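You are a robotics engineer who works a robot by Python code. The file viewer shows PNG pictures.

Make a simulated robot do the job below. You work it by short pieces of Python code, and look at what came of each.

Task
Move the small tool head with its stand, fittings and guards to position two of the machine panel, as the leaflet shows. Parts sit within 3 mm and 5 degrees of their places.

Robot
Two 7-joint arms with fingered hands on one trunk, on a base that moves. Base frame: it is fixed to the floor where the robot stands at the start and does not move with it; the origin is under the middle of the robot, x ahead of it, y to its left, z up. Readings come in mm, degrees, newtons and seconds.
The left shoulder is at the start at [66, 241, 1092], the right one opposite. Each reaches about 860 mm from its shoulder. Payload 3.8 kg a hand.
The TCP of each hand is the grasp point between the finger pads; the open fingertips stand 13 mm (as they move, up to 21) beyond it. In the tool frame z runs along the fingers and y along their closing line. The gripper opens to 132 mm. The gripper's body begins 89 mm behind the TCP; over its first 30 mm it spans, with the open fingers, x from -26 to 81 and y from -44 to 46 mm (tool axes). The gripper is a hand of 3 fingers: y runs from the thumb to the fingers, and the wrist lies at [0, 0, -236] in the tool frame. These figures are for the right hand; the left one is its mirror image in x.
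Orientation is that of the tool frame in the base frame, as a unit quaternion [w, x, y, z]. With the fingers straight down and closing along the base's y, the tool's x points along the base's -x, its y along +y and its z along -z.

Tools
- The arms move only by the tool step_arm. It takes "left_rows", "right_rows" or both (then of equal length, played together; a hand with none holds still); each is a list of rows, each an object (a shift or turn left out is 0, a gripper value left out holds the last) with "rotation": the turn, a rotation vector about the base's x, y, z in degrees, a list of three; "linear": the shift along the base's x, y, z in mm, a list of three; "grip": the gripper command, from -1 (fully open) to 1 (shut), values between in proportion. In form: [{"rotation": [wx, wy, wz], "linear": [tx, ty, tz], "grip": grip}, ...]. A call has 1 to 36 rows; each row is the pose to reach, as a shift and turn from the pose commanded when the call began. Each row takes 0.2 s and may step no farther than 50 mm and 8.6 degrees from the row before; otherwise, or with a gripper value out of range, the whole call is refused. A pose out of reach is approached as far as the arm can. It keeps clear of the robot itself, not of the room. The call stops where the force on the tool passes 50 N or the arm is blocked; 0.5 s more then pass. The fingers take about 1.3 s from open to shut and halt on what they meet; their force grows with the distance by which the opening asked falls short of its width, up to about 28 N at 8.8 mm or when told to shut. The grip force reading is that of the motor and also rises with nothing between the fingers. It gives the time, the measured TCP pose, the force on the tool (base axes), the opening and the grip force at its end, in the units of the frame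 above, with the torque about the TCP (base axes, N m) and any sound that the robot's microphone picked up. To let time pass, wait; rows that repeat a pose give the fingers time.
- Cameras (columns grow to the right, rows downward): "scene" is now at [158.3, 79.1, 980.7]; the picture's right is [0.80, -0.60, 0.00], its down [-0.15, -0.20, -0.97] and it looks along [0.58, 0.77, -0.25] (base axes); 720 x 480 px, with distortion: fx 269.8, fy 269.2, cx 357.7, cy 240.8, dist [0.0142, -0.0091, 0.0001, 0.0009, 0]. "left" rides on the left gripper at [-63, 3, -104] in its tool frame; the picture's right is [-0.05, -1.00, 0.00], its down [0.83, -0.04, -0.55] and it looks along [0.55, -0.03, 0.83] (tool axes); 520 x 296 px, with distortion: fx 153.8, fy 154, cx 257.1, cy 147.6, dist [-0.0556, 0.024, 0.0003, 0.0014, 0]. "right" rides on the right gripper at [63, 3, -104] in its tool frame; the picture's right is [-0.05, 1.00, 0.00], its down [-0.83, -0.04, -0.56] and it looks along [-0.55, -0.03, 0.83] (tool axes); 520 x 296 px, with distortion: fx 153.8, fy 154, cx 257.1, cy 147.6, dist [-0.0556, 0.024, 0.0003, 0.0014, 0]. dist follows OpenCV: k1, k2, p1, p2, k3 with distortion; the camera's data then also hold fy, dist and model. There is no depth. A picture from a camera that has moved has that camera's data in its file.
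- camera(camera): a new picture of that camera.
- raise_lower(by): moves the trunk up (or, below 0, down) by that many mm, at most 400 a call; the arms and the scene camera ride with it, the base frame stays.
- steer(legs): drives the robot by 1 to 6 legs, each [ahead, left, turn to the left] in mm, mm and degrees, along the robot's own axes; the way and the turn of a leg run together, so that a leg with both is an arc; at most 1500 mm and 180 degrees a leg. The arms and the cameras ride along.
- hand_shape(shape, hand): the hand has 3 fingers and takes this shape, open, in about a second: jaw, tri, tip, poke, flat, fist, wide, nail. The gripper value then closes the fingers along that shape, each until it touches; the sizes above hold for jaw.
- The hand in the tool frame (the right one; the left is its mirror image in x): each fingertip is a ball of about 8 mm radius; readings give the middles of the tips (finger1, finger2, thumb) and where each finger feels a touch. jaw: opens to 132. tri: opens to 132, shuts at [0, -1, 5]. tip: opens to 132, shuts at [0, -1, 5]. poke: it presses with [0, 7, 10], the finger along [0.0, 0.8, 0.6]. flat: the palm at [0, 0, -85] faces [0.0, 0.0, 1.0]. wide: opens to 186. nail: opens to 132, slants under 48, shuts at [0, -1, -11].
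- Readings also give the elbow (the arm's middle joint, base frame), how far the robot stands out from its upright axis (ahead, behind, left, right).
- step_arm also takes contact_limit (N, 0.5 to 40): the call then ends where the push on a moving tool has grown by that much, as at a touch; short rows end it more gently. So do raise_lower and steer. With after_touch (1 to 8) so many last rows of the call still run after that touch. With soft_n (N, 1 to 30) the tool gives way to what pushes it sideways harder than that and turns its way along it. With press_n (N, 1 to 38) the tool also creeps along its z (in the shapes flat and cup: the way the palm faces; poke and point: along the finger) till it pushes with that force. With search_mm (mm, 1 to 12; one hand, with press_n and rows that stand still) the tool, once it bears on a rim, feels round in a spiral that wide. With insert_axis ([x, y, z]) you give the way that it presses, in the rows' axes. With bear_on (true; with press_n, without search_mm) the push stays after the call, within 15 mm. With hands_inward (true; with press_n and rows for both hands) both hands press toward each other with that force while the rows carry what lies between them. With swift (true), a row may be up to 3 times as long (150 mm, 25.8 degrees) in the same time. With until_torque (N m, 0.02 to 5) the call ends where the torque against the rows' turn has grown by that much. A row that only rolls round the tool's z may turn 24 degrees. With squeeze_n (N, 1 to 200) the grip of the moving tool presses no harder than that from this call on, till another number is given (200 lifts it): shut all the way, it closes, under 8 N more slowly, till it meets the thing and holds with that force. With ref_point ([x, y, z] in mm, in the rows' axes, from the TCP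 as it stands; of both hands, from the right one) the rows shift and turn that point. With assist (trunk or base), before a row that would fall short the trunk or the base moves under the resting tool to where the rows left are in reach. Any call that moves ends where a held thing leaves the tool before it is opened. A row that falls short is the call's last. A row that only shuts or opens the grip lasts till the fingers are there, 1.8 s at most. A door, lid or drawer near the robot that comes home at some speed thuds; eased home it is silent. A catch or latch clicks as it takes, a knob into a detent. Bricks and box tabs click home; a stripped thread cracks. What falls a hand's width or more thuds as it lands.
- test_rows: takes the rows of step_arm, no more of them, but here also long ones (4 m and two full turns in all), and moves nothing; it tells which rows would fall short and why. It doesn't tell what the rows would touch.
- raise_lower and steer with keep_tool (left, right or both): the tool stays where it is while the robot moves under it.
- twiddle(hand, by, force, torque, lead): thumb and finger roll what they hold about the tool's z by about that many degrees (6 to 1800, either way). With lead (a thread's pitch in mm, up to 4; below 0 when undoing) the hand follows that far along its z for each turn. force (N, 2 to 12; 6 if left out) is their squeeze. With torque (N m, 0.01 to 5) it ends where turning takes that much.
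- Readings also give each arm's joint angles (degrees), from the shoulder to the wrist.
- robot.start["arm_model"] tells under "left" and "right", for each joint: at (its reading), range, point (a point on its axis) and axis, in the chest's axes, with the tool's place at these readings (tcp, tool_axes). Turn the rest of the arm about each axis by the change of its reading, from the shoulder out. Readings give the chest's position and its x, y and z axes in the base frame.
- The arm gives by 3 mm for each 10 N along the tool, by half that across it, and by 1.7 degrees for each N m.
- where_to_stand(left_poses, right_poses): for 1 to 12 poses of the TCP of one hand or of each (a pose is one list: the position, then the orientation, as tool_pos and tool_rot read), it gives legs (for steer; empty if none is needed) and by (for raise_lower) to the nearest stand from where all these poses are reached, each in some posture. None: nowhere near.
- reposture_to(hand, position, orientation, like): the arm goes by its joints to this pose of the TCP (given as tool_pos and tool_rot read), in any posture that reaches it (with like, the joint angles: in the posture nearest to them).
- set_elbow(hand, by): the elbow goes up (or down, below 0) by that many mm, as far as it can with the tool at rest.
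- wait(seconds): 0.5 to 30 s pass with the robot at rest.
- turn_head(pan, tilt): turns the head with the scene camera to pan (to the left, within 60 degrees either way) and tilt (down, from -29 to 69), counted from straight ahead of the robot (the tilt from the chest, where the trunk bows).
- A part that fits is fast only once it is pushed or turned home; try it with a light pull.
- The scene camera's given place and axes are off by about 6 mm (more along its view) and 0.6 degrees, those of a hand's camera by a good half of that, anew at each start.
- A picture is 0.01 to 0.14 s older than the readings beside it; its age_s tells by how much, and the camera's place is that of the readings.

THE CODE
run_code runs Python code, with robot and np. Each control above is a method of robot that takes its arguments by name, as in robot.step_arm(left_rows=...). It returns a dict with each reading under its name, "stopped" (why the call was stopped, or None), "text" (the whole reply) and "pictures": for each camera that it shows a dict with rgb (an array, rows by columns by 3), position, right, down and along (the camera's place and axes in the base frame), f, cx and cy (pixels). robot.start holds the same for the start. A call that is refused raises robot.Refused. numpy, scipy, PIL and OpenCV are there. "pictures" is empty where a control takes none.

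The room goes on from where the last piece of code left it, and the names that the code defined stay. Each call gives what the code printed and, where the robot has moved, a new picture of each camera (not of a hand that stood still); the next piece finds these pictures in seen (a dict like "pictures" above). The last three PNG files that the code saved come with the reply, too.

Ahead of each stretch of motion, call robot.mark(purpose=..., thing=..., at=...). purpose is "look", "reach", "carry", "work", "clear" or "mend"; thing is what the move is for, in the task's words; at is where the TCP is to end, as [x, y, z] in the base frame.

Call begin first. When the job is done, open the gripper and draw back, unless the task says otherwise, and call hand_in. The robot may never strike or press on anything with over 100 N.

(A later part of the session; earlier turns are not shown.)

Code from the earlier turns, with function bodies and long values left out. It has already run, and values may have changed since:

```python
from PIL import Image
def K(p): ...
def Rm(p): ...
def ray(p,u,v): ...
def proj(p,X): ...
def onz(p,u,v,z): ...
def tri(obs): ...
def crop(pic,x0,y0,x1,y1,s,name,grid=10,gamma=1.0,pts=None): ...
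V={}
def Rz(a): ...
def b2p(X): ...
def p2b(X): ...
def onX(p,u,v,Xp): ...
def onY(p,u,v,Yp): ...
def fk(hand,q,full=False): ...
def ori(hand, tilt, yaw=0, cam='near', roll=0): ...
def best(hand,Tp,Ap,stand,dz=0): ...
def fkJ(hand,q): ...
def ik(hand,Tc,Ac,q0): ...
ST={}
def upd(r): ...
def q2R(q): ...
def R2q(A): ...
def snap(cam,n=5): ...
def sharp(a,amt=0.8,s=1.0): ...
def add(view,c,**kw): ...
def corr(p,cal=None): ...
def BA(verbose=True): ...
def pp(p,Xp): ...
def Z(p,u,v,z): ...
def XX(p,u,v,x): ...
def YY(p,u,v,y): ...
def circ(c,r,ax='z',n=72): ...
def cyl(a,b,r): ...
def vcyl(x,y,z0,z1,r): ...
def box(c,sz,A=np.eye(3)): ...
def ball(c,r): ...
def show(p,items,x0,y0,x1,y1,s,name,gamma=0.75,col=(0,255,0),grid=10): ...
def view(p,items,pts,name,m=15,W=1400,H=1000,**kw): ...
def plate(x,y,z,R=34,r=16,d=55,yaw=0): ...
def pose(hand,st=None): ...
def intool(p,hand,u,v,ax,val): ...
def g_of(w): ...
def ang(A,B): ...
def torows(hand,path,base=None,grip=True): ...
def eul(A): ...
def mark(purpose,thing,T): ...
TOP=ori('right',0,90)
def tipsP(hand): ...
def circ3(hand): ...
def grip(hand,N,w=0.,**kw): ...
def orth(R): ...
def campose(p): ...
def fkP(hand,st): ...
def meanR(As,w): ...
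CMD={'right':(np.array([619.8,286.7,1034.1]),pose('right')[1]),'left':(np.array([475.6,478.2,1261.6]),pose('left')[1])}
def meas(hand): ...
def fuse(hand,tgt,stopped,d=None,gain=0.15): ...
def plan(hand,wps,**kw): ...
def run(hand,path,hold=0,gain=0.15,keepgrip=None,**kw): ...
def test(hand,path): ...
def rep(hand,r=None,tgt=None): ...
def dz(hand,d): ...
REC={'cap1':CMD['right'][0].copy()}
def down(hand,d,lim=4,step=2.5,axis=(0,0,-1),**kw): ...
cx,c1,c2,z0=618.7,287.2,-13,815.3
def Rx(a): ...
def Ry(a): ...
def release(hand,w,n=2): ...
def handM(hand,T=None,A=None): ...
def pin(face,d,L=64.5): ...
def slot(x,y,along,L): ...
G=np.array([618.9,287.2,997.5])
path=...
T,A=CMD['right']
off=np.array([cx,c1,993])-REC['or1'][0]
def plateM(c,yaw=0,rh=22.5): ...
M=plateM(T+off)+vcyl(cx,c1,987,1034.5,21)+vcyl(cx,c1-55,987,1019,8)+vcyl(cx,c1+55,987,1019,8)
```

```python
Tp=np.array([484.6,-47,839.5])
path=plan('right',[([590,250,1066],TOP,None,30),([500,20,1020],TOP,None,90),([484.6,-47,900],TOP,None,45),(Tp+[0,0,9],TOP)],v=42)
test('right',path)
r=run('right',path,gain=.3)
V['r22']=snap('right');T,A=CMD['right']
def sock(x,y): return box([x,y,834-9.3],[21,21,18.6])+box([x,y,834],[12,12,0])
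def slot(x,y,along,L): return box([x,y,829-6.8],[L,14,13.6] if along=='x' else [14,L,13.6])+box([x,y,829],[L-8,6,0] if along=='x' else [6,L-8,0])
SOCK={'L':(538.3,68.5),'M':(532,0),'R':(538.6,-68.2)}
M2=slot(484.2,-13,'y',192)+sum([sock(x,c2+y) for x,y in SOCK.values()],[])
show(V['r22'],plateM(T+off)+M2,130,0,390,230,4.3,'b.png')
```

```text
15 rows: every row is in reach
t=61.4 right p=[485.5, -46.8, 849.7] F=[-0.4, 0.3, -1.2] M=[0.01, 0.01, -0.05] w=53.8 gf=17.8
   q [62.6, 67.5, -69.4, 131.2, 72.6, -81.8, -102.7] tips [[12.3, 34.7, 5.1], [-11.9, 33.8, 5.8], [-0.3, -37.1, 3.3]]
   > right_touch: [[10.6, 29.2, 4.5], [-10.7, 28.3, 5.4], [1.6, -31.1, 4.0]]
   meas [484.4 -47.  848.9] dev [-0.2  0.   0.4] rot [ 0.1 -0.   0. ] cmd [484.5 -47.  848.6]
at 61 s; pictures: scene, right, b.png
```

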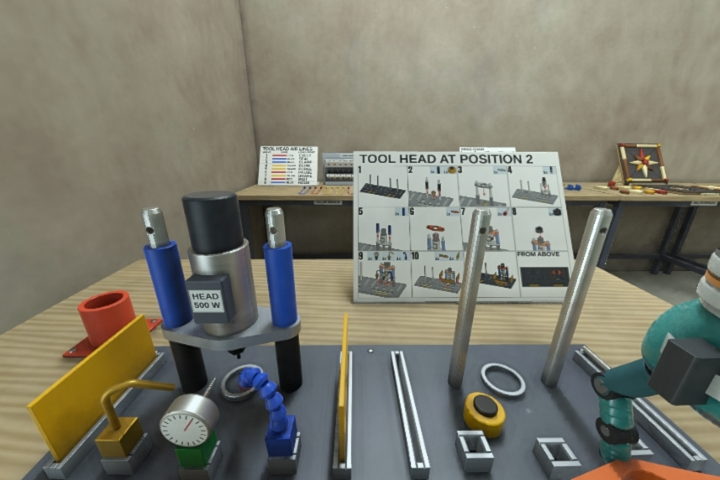

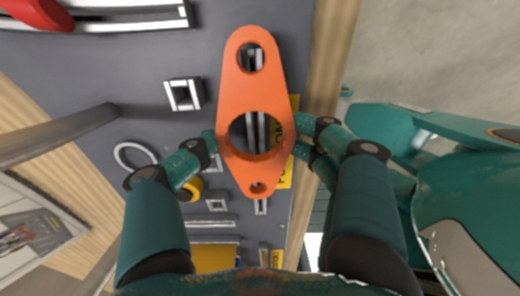

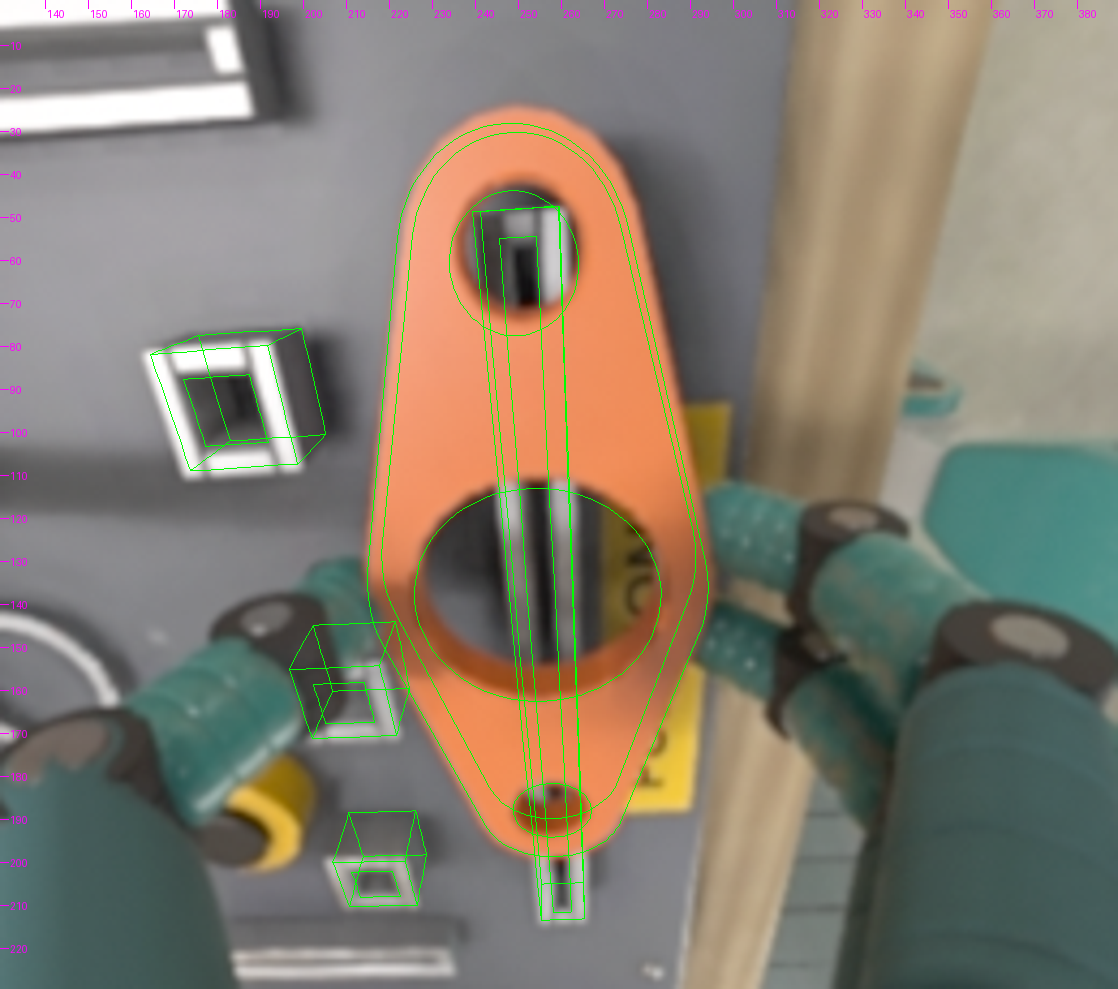

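```python
r=down('right',14,3)
REC['or_park']=CMD['right']
mark('clear','orange top plate',dz('right',60))
release('right',74)
V['r23']=snap('right')
show(V['r23'],M2,130,0,390,230,4.3,'c.png')
G=np.array([620.2,232.4,981.7]);T,A=CMD['right']
path=plan('right',[(dz('right',70),None,74,35),([530,150,1060],TOP,50,70),([615,230,1068],TOP,42,30),([620.2,232.4,1030],TOP,40,15),(G,TOP,38)],v=44)
mark('reach','right blue sleeve',G)
r=run('right',path,gain=.3)
V['s24']=snap('scene');V['r24']=snap('right')
M=handM('right')+vcyl(cx,c1-55,902,987,12.5)+vcyl(cx,c1-55,987,1019,8)
show(V['s24'],M,190,170,340,340,6,'a.png')
show(V['r24'],M,180,60,340,210,6.5,'b.png')
```

```text
t=63.3 right p=[485.9, -47.4, 840.1] F=[0.8, 0.8, 0.6] M=[-0.04, 0.01, 0.0] w=53.8 gf=17.9
   q [61.8, 66.8, -70.0, 130.3, 71.3, -81.2, -103.0] tips [[12.3, 34.7, 5.1], [-11.9, 33.8, 5.8], [-0.3, -37.1, 3.3]]
   STOPPED: stopped in row 6 (right hand): the force on the tool changed by as much as was asked; the commanded pose now lies on the row's line, as far along as the tool got
   > right_touch: [[11.0, 29.7, 4.2], [-10.4, 29.3, 4.5], [0.7, -30.8, 3.9]]
   > stopped in row 6 (right hand): the force on the tool changed by as much as was asked; the commanded pose now lies on the row's line, as far along as the tool got
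   meas [485.1 -47.4 839.4] dev [ 0.6 -0.4  4.8] rot [0. 0. 0.] cmd [484.8 -47.2 839.4]
t=64.4 right p=[486.0, -47.4, 839.9] F=[0.3, 0.1, -1.7] M=[0.0, -0.02, 0.02] w=73.1 gf=0.1
   q [61.8, 66.8, -70.0, 130.3, 71.2, -81.2, -103.0] tips [[12.2, 44.6, 4.9], [-11.4, 45.2, 4.5], [0.2, -46.8, 4.6]]
   > right_mean force: [-0.21, 0.08, 0.39]
t=68.2 right p=[621.7, 232.7, 981.6] F=[-0.2, 0.2, -0.3] M=[0.02, 0.05, -0.02] w=38.7 gf=0.1
   q [98.8, 20.1, -71.6, 76.1, 91.1, -91.7, -104.5] tips [[12.1, 27.1, 6.1], [-11.5, 27.7, 5.9], [0.0, -28.6, 4.0]]
   meas [620.7 233.1 980.6] dev [ 0.5  0.7 -1.1] rot [ 0.1 -0.1  0.1] cmd [620.4 232.6 981.4]
at 68 s; pictures: scene, right, c.png, a.png, b.png
```

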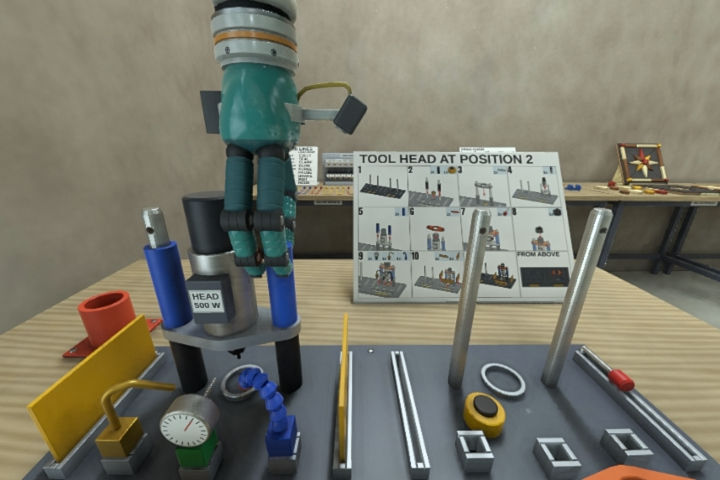

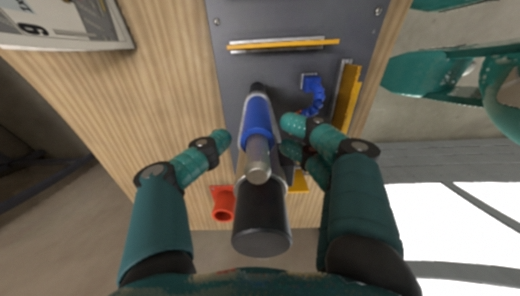

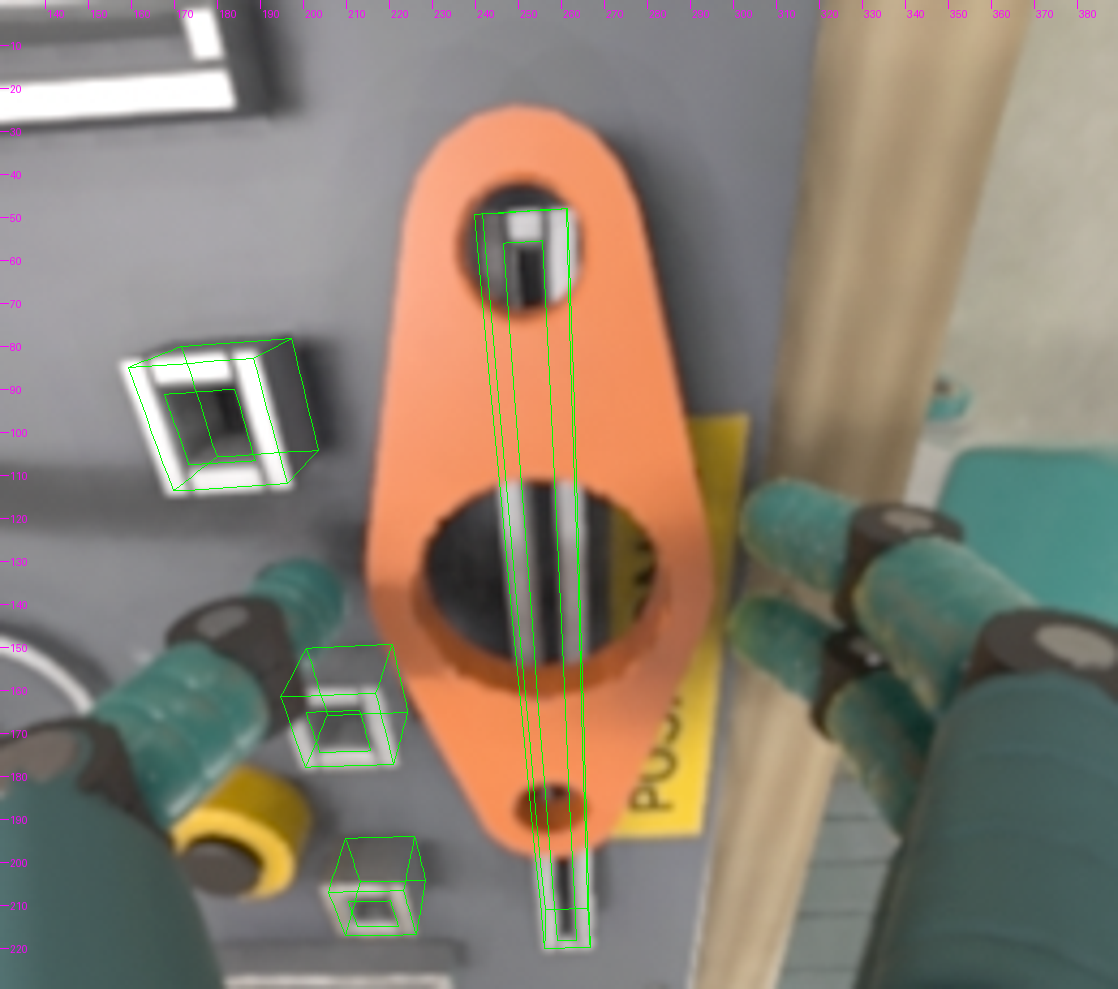

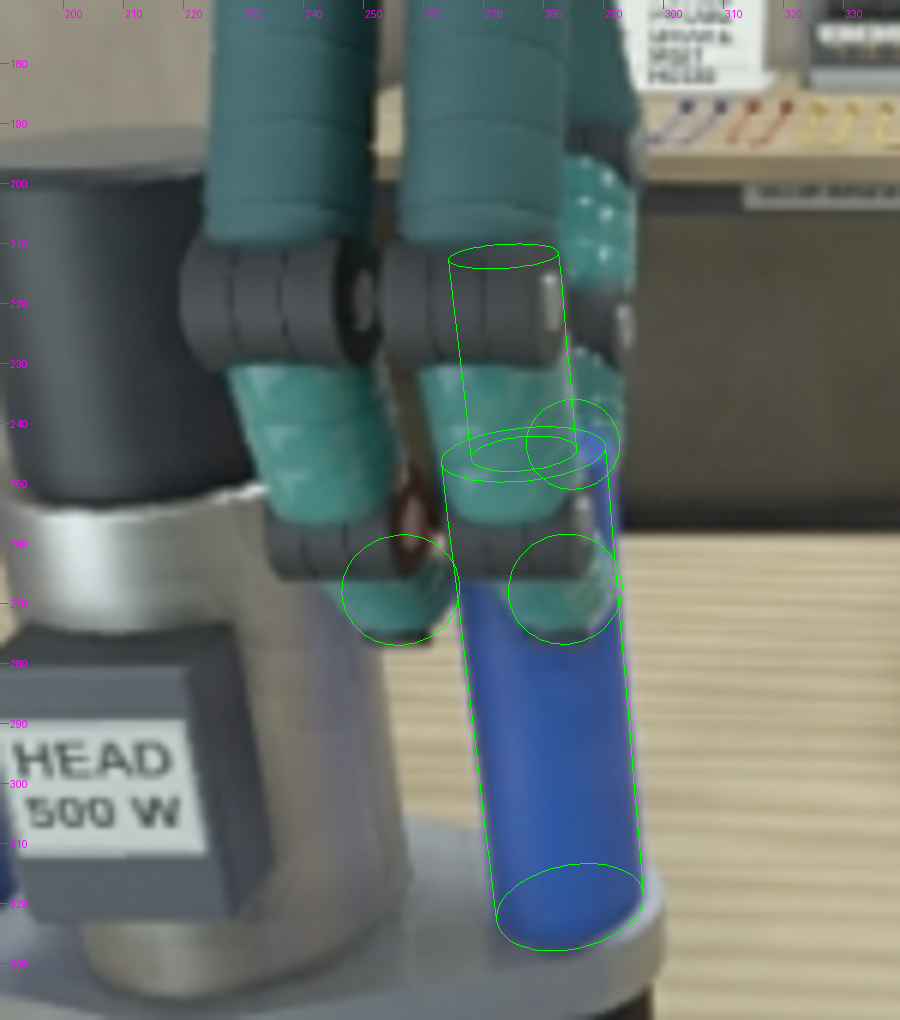

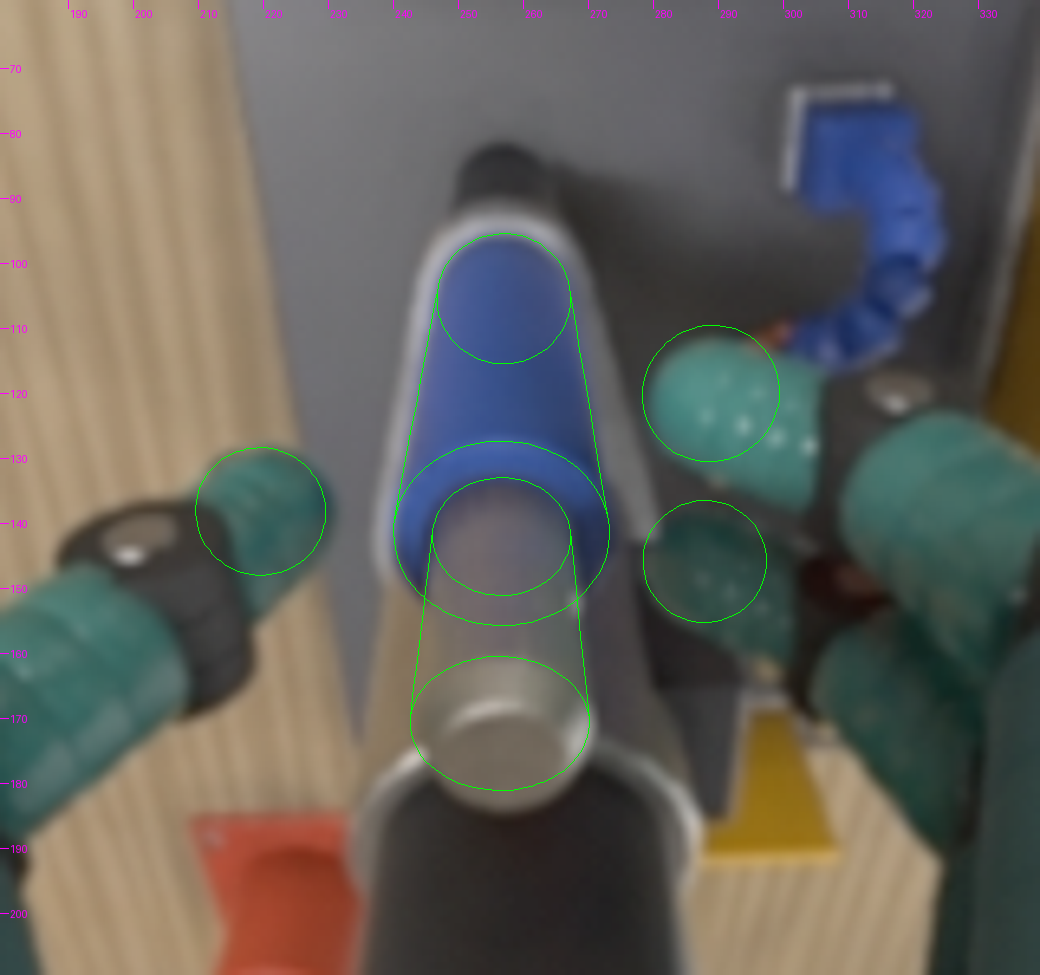

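```python
r=grip('right',15);ct=circ3('right')
def even(hand):
    t=np.array(ST[hand+'_fingertips']);return abs(t[0,1]-t[1,1])<2.5 and len(ST.get(hand+'_touch',[]))==3
REC['bR1']=CMD['right']
if even('right'):
    mark('carry','right blue sleeve',[716,75,879])
    r=run('right',plan('right',[(dz('right',132),TOP)],v=20),hold=0)
V['s25']=snap('scene');V['r25']=snap('right');T,A=CMD['right']
off=np.array([cx,c1-55,902])-REC['bR1'][0];b=T+off
M=vcyl(b[0],b[1],b[2],b[2]+85,12.5)+vcyl(cx,c1-55,987,1019,8)
show(V['s25'],M,190,60,340,260,5,'a.png')
show(V['r25'],M,180,60,340,210,6.5,'b.png')
```

```text
t=69.5 right p=[621.7, 232.5, 981.9] F=[-0.3, -0.5, 0.0] M=[0.03, 0.03, 0.02] w=17.5 gf=14.6
   q [98.8, 20.2, -71.5, 76.1, 91.1, -91.7, -104.4] tips [[11.6, 16.4, 5.6], [-12.2, 15.3, 5.1], [0.0, -18.1, 4.0]]
   > right_mean force: [-0.12, -0.15, 0.13]
   > right_touch: [[7.3, 10.7, 5.5], [-8.0, 10.0, 5.8], [0.6, -11.3, 3.9]]
held centre tool [0.4 1.  4.9] panel [620.8 232.1 977. ] r 11.1
t=71.7 right p=[619.5, 232.4, 1115.0] F=[0.7, 0.1, 0.3] M=[-0.01, 0.0, -0.02] w=17.5 gf=15.0
   q [110.6, 21.5, -64.7, 69.3, 99.5, -102.6, -107.1] tips [[12.6, 14.7, 4.9], [-12.2, 15.3, 5.1], [-0.3, -17.0, 2.5]]
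   > right_touch: [[7.4, 11.3, 5.2], [-8.7, 10.3, 4.6], [0.8, -10.9, 4.0]]
   meas [ 619.2  232.5 1113.2] dev [-1.2 -0.1 -0.2] rot [ 0.  -0.1  0. ] cmd [ 620.2  232.6 1113.4]
at 72 s; pictures: scene, right, a.png, b.png
```

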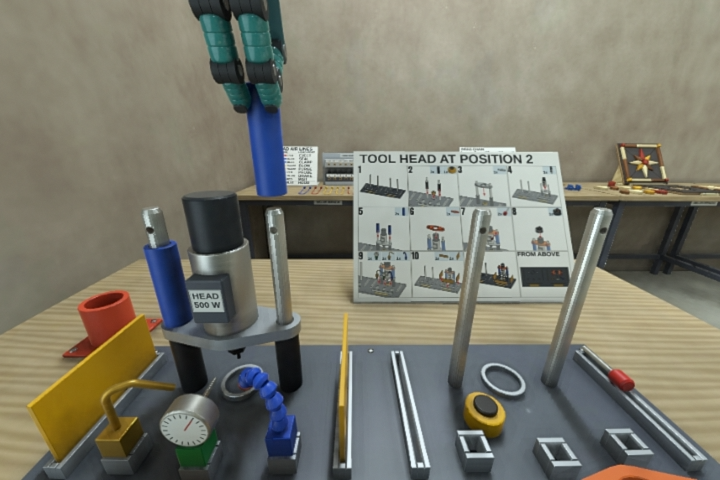

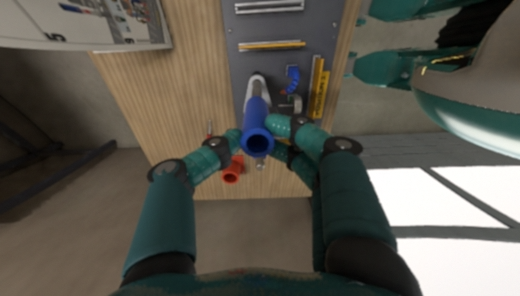

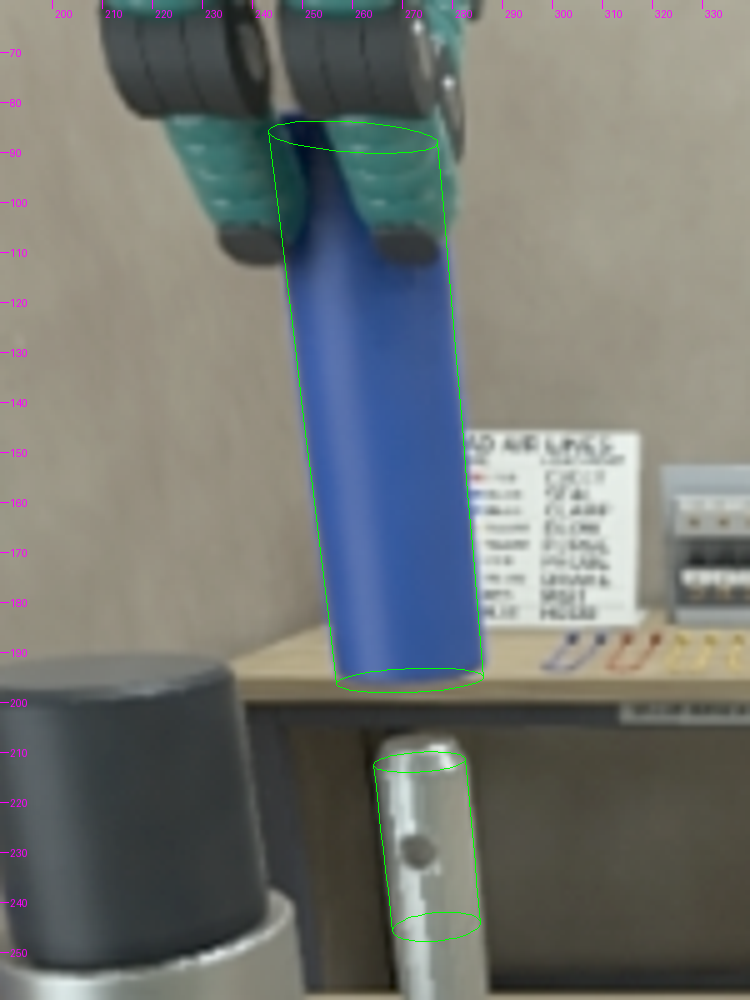

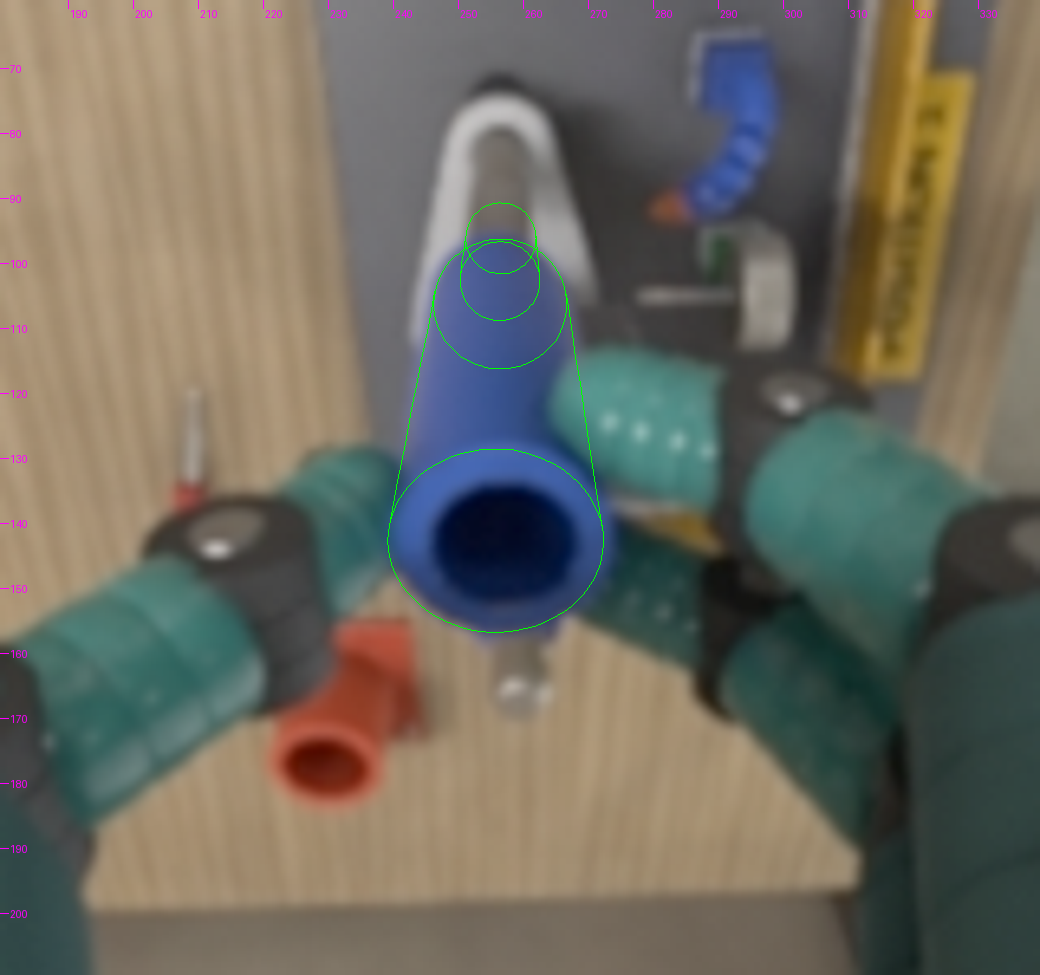

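```python
Tp=np.array([716,78,878.5])
path=plan('right',[([660,170,1116],TOP,None,40),([716,78,1030],TOP,None,60),(Tp+[0,0,8],TOP)],v=40)
test('right',path)
r=run('right',path,gain=.3);print(b2p(ST['right_elbow']))
if not r['stopped']: r=down('right',14,3)
REC['bR_park']=CMD['right']
V['s26']=snap('scene');V['r26']=snap('right');T,A=CMD['right'];b=T+off;print(b)
M=vcyl(b[0],b[1],b[2],b[2]+85,12.5)
show(V['s26'],M,350,170,500,360,5,'a.png')
```

```text
13 rows: every row is in reach
t=74.7 right p=[717.1, 78.4, 887.8] F=[-0.8, -0.3, -0.2] M=[-0.01, 0.03, -0.01] w=17.4 gf=15.4
   q [85.7, 32.4, -73.0, 67.7, 84.5, -84.7, -128.1] tips [[12.6, 14.7, 4.9], [-12.2, 15.3, 5.1], [-0.3, -17.0, 2.5]]
   > right_touch: [[8.0, 11.5, 5.1], [-7.9, 9.6, 5.1], [-0.7, -11.4, 4.0]]
   meas [717.   78.2 886.5] dev [ 1.   0.2 -0. ] rot [-0.  -0.1  0.1] cmd [716.3  78.1 886.5]
[ 513.  -136.5 1152.2]
t=76.5 right p=[716.4, 76.8, 879.4] F=[0.3, 0.3, 1.3] M=[0.0, -0.02, 0.0] w=17.5 gf=14.9
   q [85.0, 32.1, -73.1, 67.5, 84.0, -84.0, -128.3] tips [[12.6, 14.7, 4.9], [-12.2, 15.3, 5.1], [-0.3, -17.0, 2.5]]
   STOPPED: stopped in row 6 (right hand): the force on the tool changed by as much as was asked; the commanded pose now lies on the row's line, as far along as the tool got
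   > right_touch: [[7.7, 10.7, 4.8], [-8.1, 9.8, 4.8], [-0.5, -10.3, 4.8]]
   > stopped in row 6 (right hand): the force on the tool changed by as much as was asked; the commanded pose now lies on the row's line, as far along as the tool got
   meas [716.7  77.7 878.1] dev [ 0.4 -0.4  5.6] rot [ 0.  -0.1  0. ] cmd [716.4  77.9 878.1]
[714.8  77.5 798.7]
at 76 s; pictures: scene, right, a.png
```

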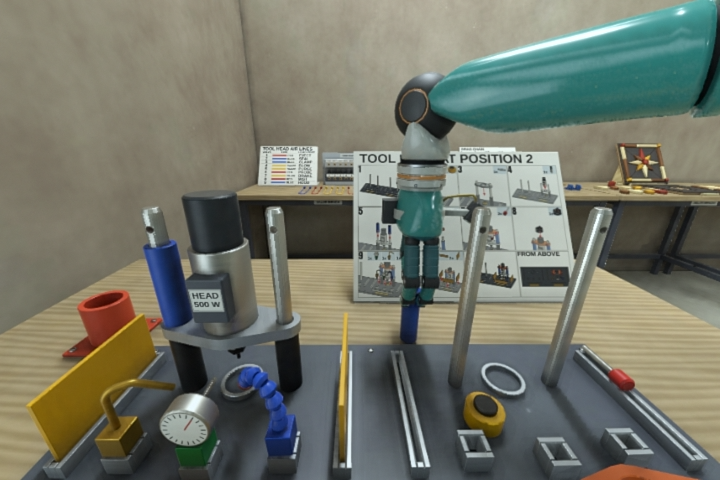

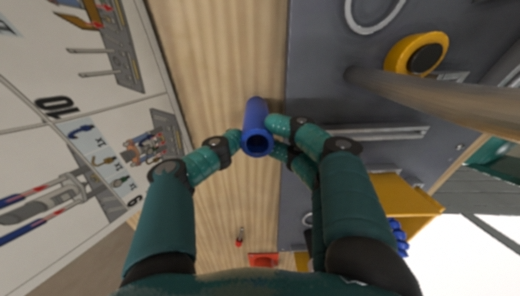

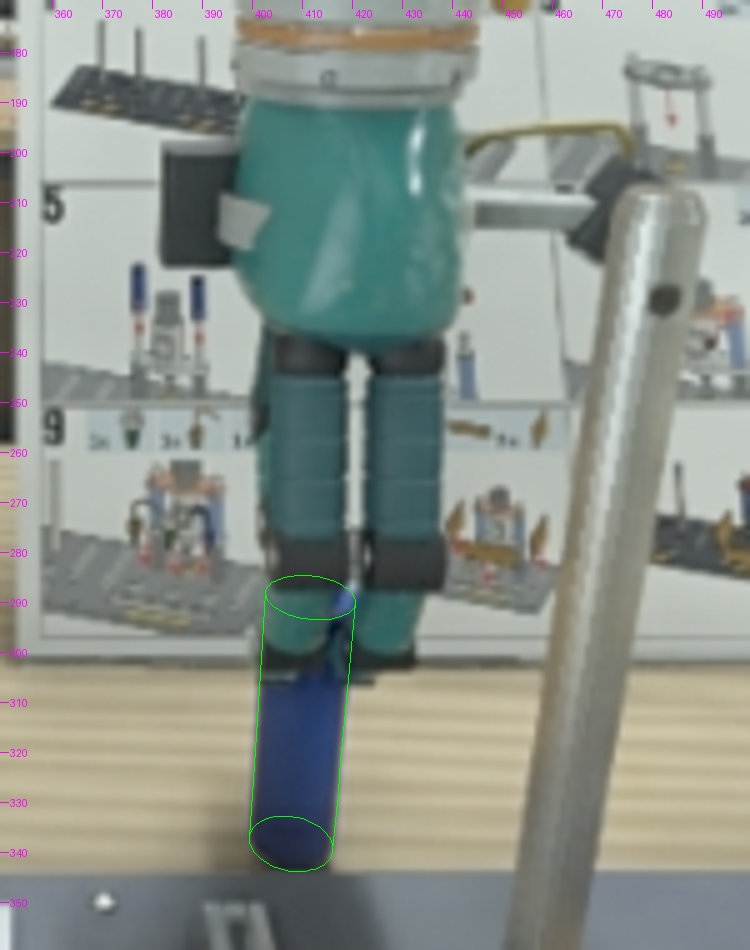

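```python
p=V['s26'];print('box',intool(p,'right',381.5,198,1,0),intool(p,'right',381.5,223,1,0),'body',intool(p,'right',396.5,215,1,15),intool(p,'right',403,235,1,20),'cam',intool(p,'right',462.5,216,1,3),intool(p,'right',470,221,1,3))
Image.fromarray(np.rot90(V['r26']['rgb'][0:296,0:200],-1)).resize((1332,900),Image.BICUBIC).save('c.png')
mark('clear','right blue sleeve',dz('right',60))
release('right',38)
G=np.array([619.9,342.2,981.5])
path=plan('right',[(dz('right',120),None,38,50),([660,230,1075],TOP,40,60),([620,342,1070],TOP,40,25),([619.9,342.2,1030],TOP,40,15),(G,TOP,38)],v=44)
test('right',path)
mark('reach','left blue sleeve',G)
r=run('right',path,gain=.3)
V['s27']=snap('scene');V['r27']=snap('right')
M=handM('right')+vcyl(cx,c1+55,902,987,12.5)+vcyl(cx,c1+55,987,1019,8)
show(V['s27'],M,70,170,240,340,6,'a.png')
show(V['r27'],M,180,60,340,210,6.5,'b.png')
```

```text
box [ -47.7    0.  -133.8] [ -46.6    0.  -101. ] body [ -30.    15.  -115.5] [-21.3  20.  -91.2] cam [  56.7    3.  -111.3] [  67.2    3.  -104.6]
t=77.7 right p=[716.5, 76.7, 879.1] F=[-0.1, -1.3, 0.2] M=[0.01, 0.03, 0.0] w=38.7 gf=0.1
   q [85.0, 32.2, -73.1, 67.5, 83.9, -84.0, -128.2] tips [[11.2, 26.0, 4.6], [-11.9, 26.8, 4.8], [0.0, -28.2, 4.4]]
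   > right_mean force: [0.13, 0.13, 0.4]
17 rows: every row is in reach
t=81.5 right p=[620.9, 341.4, 981.5] F=[-0.2, -0.1, -0.5] M=[0.03, -0.0, -0.01] w=38.2 gf=0.0
   q [105.6, -1.7, -70.6, 46.1, 90.3, -91.5, -111.7] tips [[11.2, 26.0, 4.6], [-11.9, 26.8, 4.8], [0.0, -28.2, 4.4]]
   meas [620.2 341.6 980.3] dev [ 0.3 -0.6 -1.2] rot [ 0.1 -0.1  0. ] cmd [620.  342.  981.1]
at 81 s; pictures: scene, right, c.png, a.png, b.png
```

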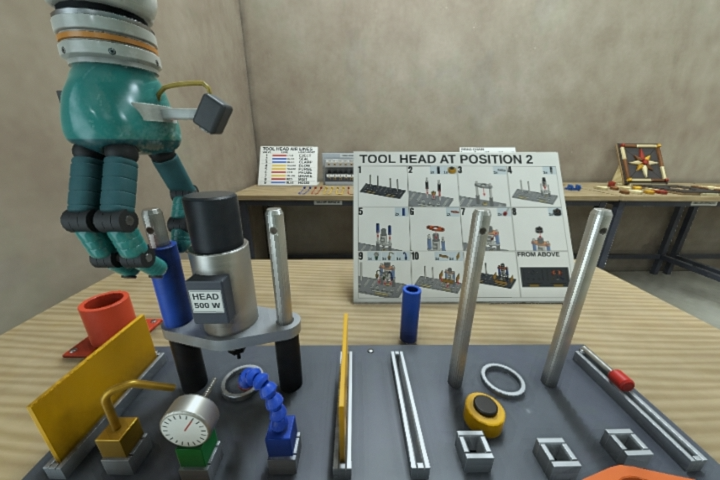

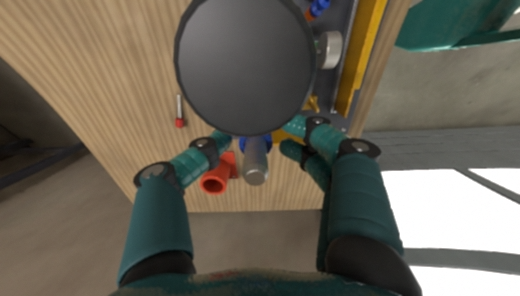

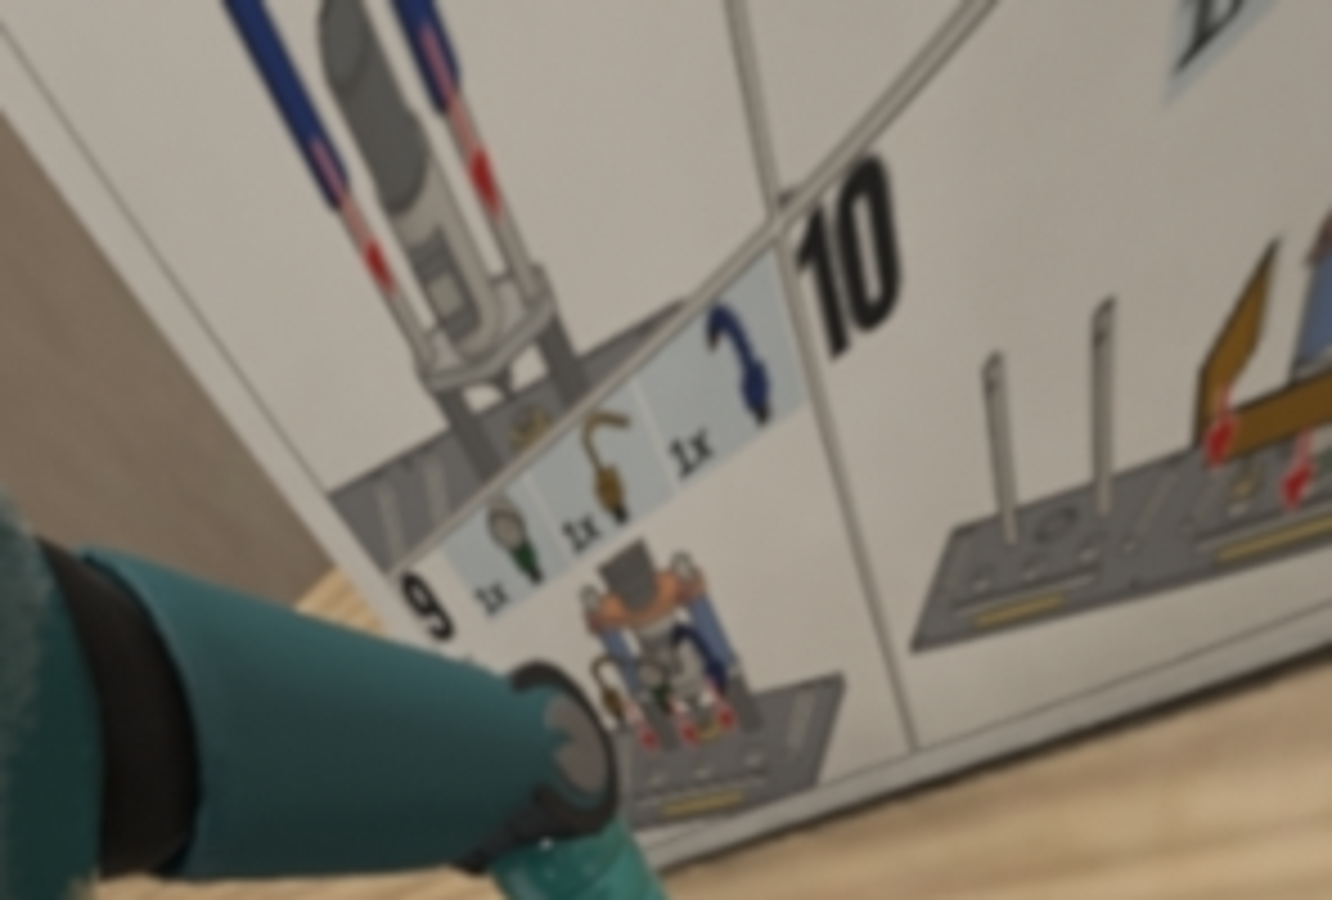

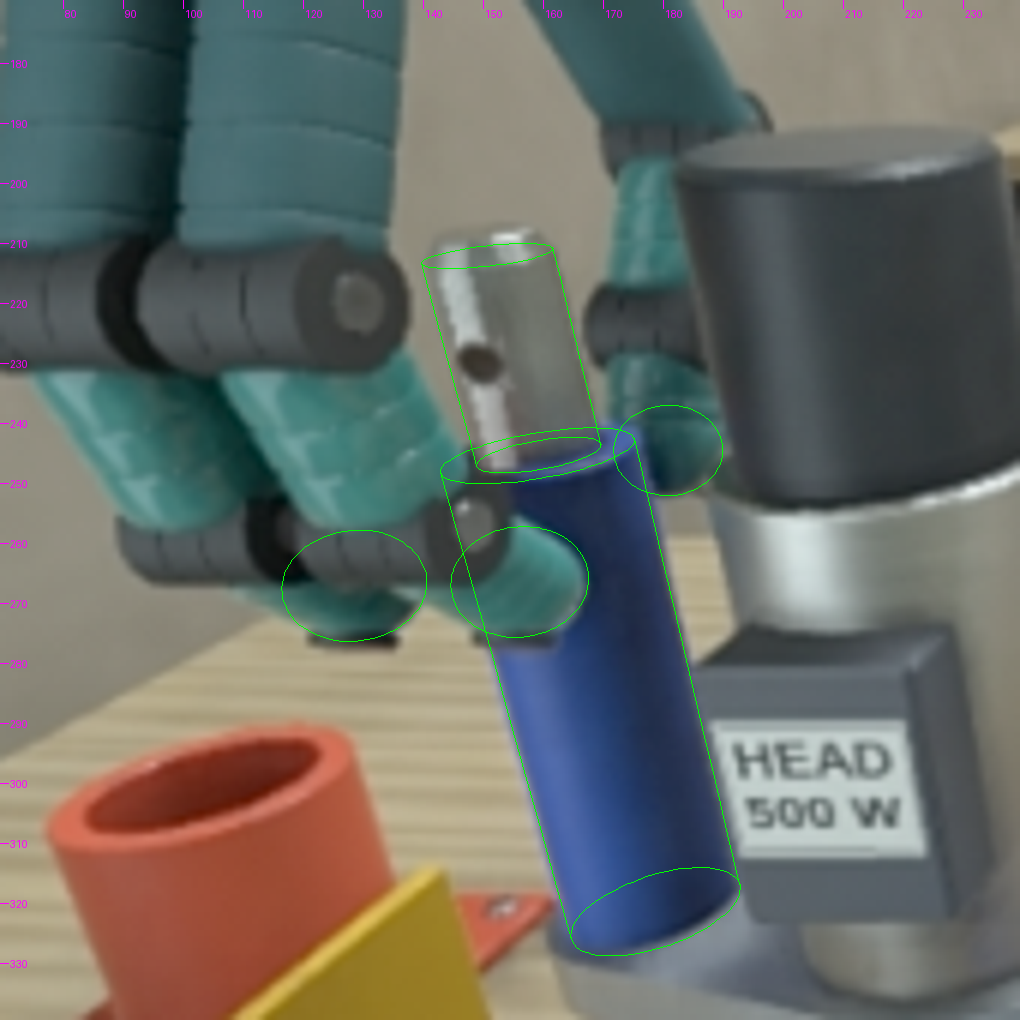

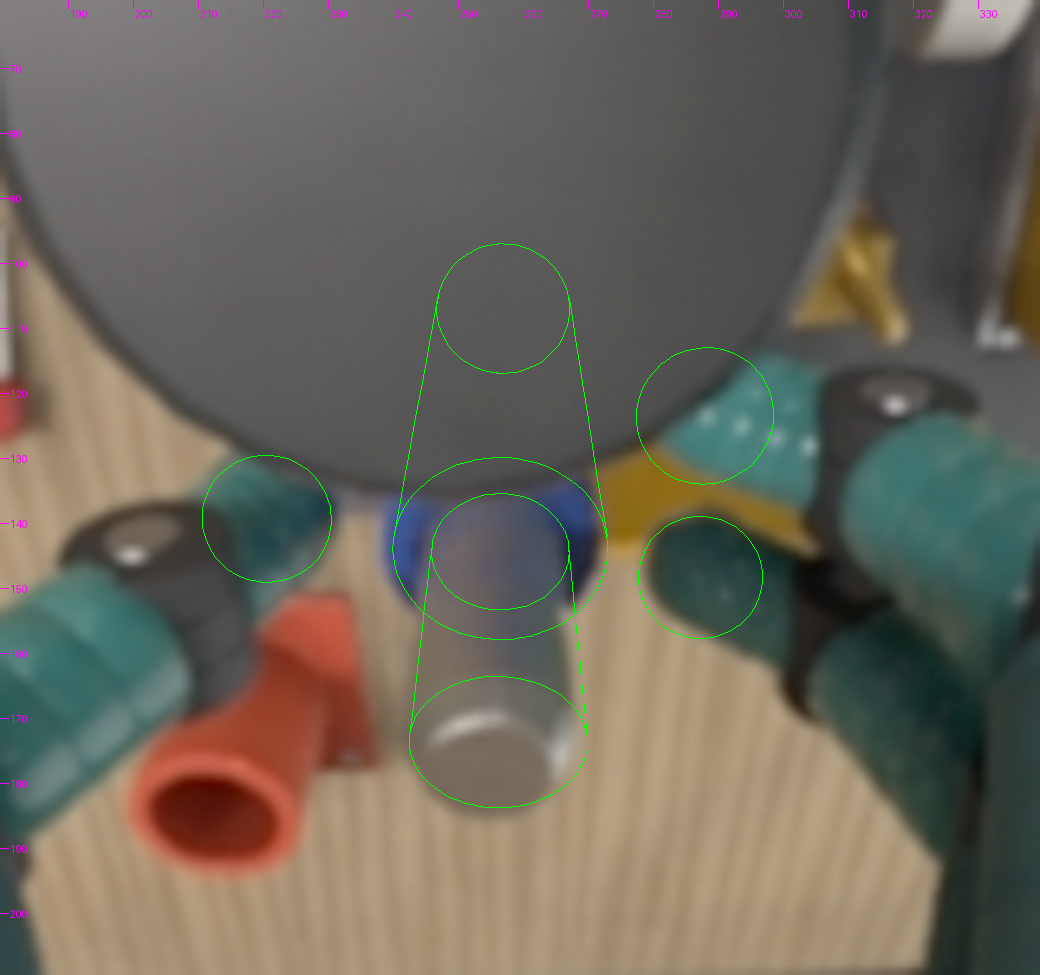

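```python
up=plan('right',[(dz('right',130),TOP)],v=20)
t=robot.test_rows(right_rows=torows('right',up,CMD['right']))['text'];print(t[:300])
if 'every row is in reach' in t:
    r=grip('right',15);ct=circ3('right');REC['bL1']=CMD['right']
    if even('right'):
        mark('carry','left blue sleeve',[716,138,879])
        r=run('right',plan('right',[(dz('right',130),TOP)],v=20))
V['s28']=snap('scene');T,A=CMD['right']
off=np.array([cx,c1+55,902])-REC['bL1'][0];b=T+off
M=vcyl(b[0],b[1],b[2],b[2]+85,12.5)+vcyl(cx,c1+55,987,1019,8)
show(V['s28'],M,60,60,240,260,5,'a.png')
```

```text
every row is in reach
right fingertips at the last pose, as now bent (base frame): [[406.0, 544.0, 1107.0], [396.0, 566.0, 1107.0], [452.0, 578.0, 1108.0]]
t=83.1 right p=[621.3, 341.2, 981.5] F=[-0.0, 0.2, 0.6] M=[0.01, 0.01, -0.02] w=17.5 gf=10.3
   q [105.6, -1.6, -70.6, 46.1, 90.3, -91.5, -111.7] tips [[12.1, 15.7, 5.1], [-11.5, 14.6, 4.8], [0.5, -19.4, 4.7]]
   > right_mean force: [0.04, 0.06, 0.11]
   > right_touch: [[7.3, 10.3, 5.0], [-7.3, 11.1, 4.9], [0.0, -10.8, 4.0]]
held centre tool [ 1.  -0.1  4.9] panel [621.4 340.2 976.6] r 11.3
t=85.1 right p=[620.9, 340.8, 1111.4] F=[-0.2, 0.3, 0.3] M=[-0.02, -0.02, -0.01] w=17.2 gf=14.9
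   q [118.8, -2.3, -62.1, 33.9, 93.7, -102.9, -117.8] tips [[11.8, 13.8, 4.5], [-11.5, 14.6, 4.8], [0.5, -19.4, 4.7]]
   > right_touch: [[8.2, 9.3, 3.5], [-7.7, 10.0, 5.4], [-0.3, -11.8, 3.7]]
   meas [ 620.6  341.5 1110.9] dev [ 0.6 -0.5 -0.2] rot [ 0.1 -0.1  0. ] cmd [ 620.1  341.9 1111.1]
at 85 s; pictures: scene, right, a.png
```

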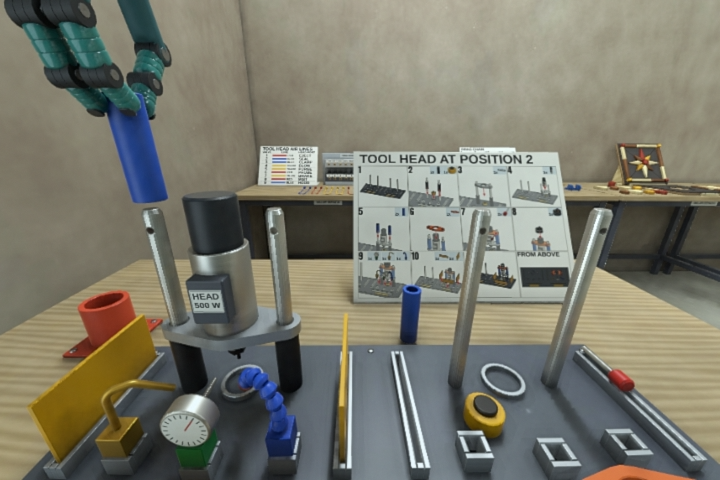

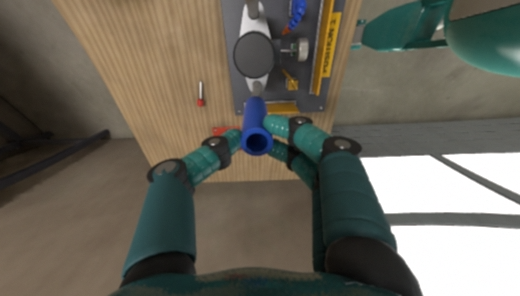

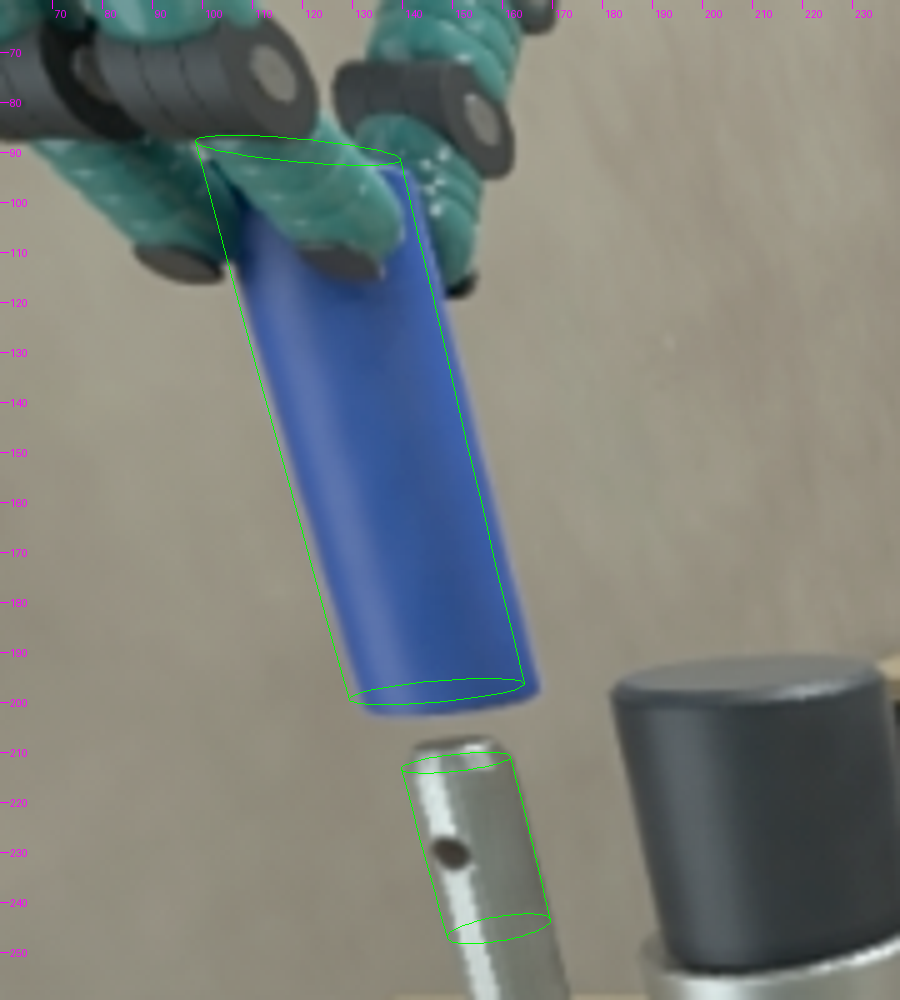

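```python
Tp=np.array([716,138,879.0])
path=plan('right',[([608,336,1130],TOP,None,12),([645,230,1130],TOP,None,40),([716,138,1030],TOP,None,60),(Tp+[0,0,8],TOP)],v=40)
test('right',path)
r=run('right',path,gain=.3)
if not r['stopped']: r=down('right',14,3)
REC['bL_park']=CMD['right']
V['s29']=snap('scene');V['r29']=snap('right');T,A=CMD['right'];b=T+off;print(b)
M=vcyl(b[0],b[1],b[2],b[2]+85,12.5)+vcyl(714.8,77.5,799.5,884.5,12.5)
show(V['s29'],M,320,250,450,360,8,'a.png')
```

```text
15 rows: every row is in reach
t=88.4 right p=[716.8, 138.1, 887.2] F=[-0.2, -0.6, 0.2] M=[-0.03, -0.01, -0.03] w=17.2 gf=14.8
   q [87.8, 22.8, -71.9, 59.7, 82.9, -85.7, -126.5] tips [[11.6, 14.4, 4.1], [-11.5, 14.6, 4.8], [0.5, -19.4, 4.7]]
   > right_touch: [[7.8, 10.1, 4.6], [-7.9, 11.2, 5.2], [-0.2, -12.5, 3.6]]
   meas [716.  138.9 885.9] dev [ 0.   0.9 -1.1] rot [ 0.1 -0.1  0.1] cmd [716.  138.3 886.7]
t=89.9 right p=[717.0, 138.5, 882.4] F=[-0.2, -0.2, 1.1] M=[-0.01, -0.01, 0.01] w=18.1 gf=15.4
   q [87.2, 22.7, -72.0, 59.7, 82.5, -85.3, -126.5] tips [[11.6, 14.4, 4.1], [-11.5, 14.6, 4.8], [0.8, -17.1, 2.6]]
   STOPPED: stopped in row 5 (right hand): the force on the tool changed by as much as was asked; the commanded pose now lies on the row's line, as far along as the tool got
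   > right_touch: [[7.7, 10.2, 3.9], [-8.7, 11.1, 4.4], [-0.4, -11.1, 4.0]]
   > stopped in row 5 (right hand): the force on the tool changed by as much as was asked; the commanded pose now lies on the row's line, as far along as the tool got
   meas [715.9 138.8 880.7] dev [-0.1  0.5  8. ] rot [ 0.1 -0.  -0. ] cmd [716.  138.5 880.7]
[714.7 138.7 801.5]
at 90 s; pictures: scene, right, a.png
```

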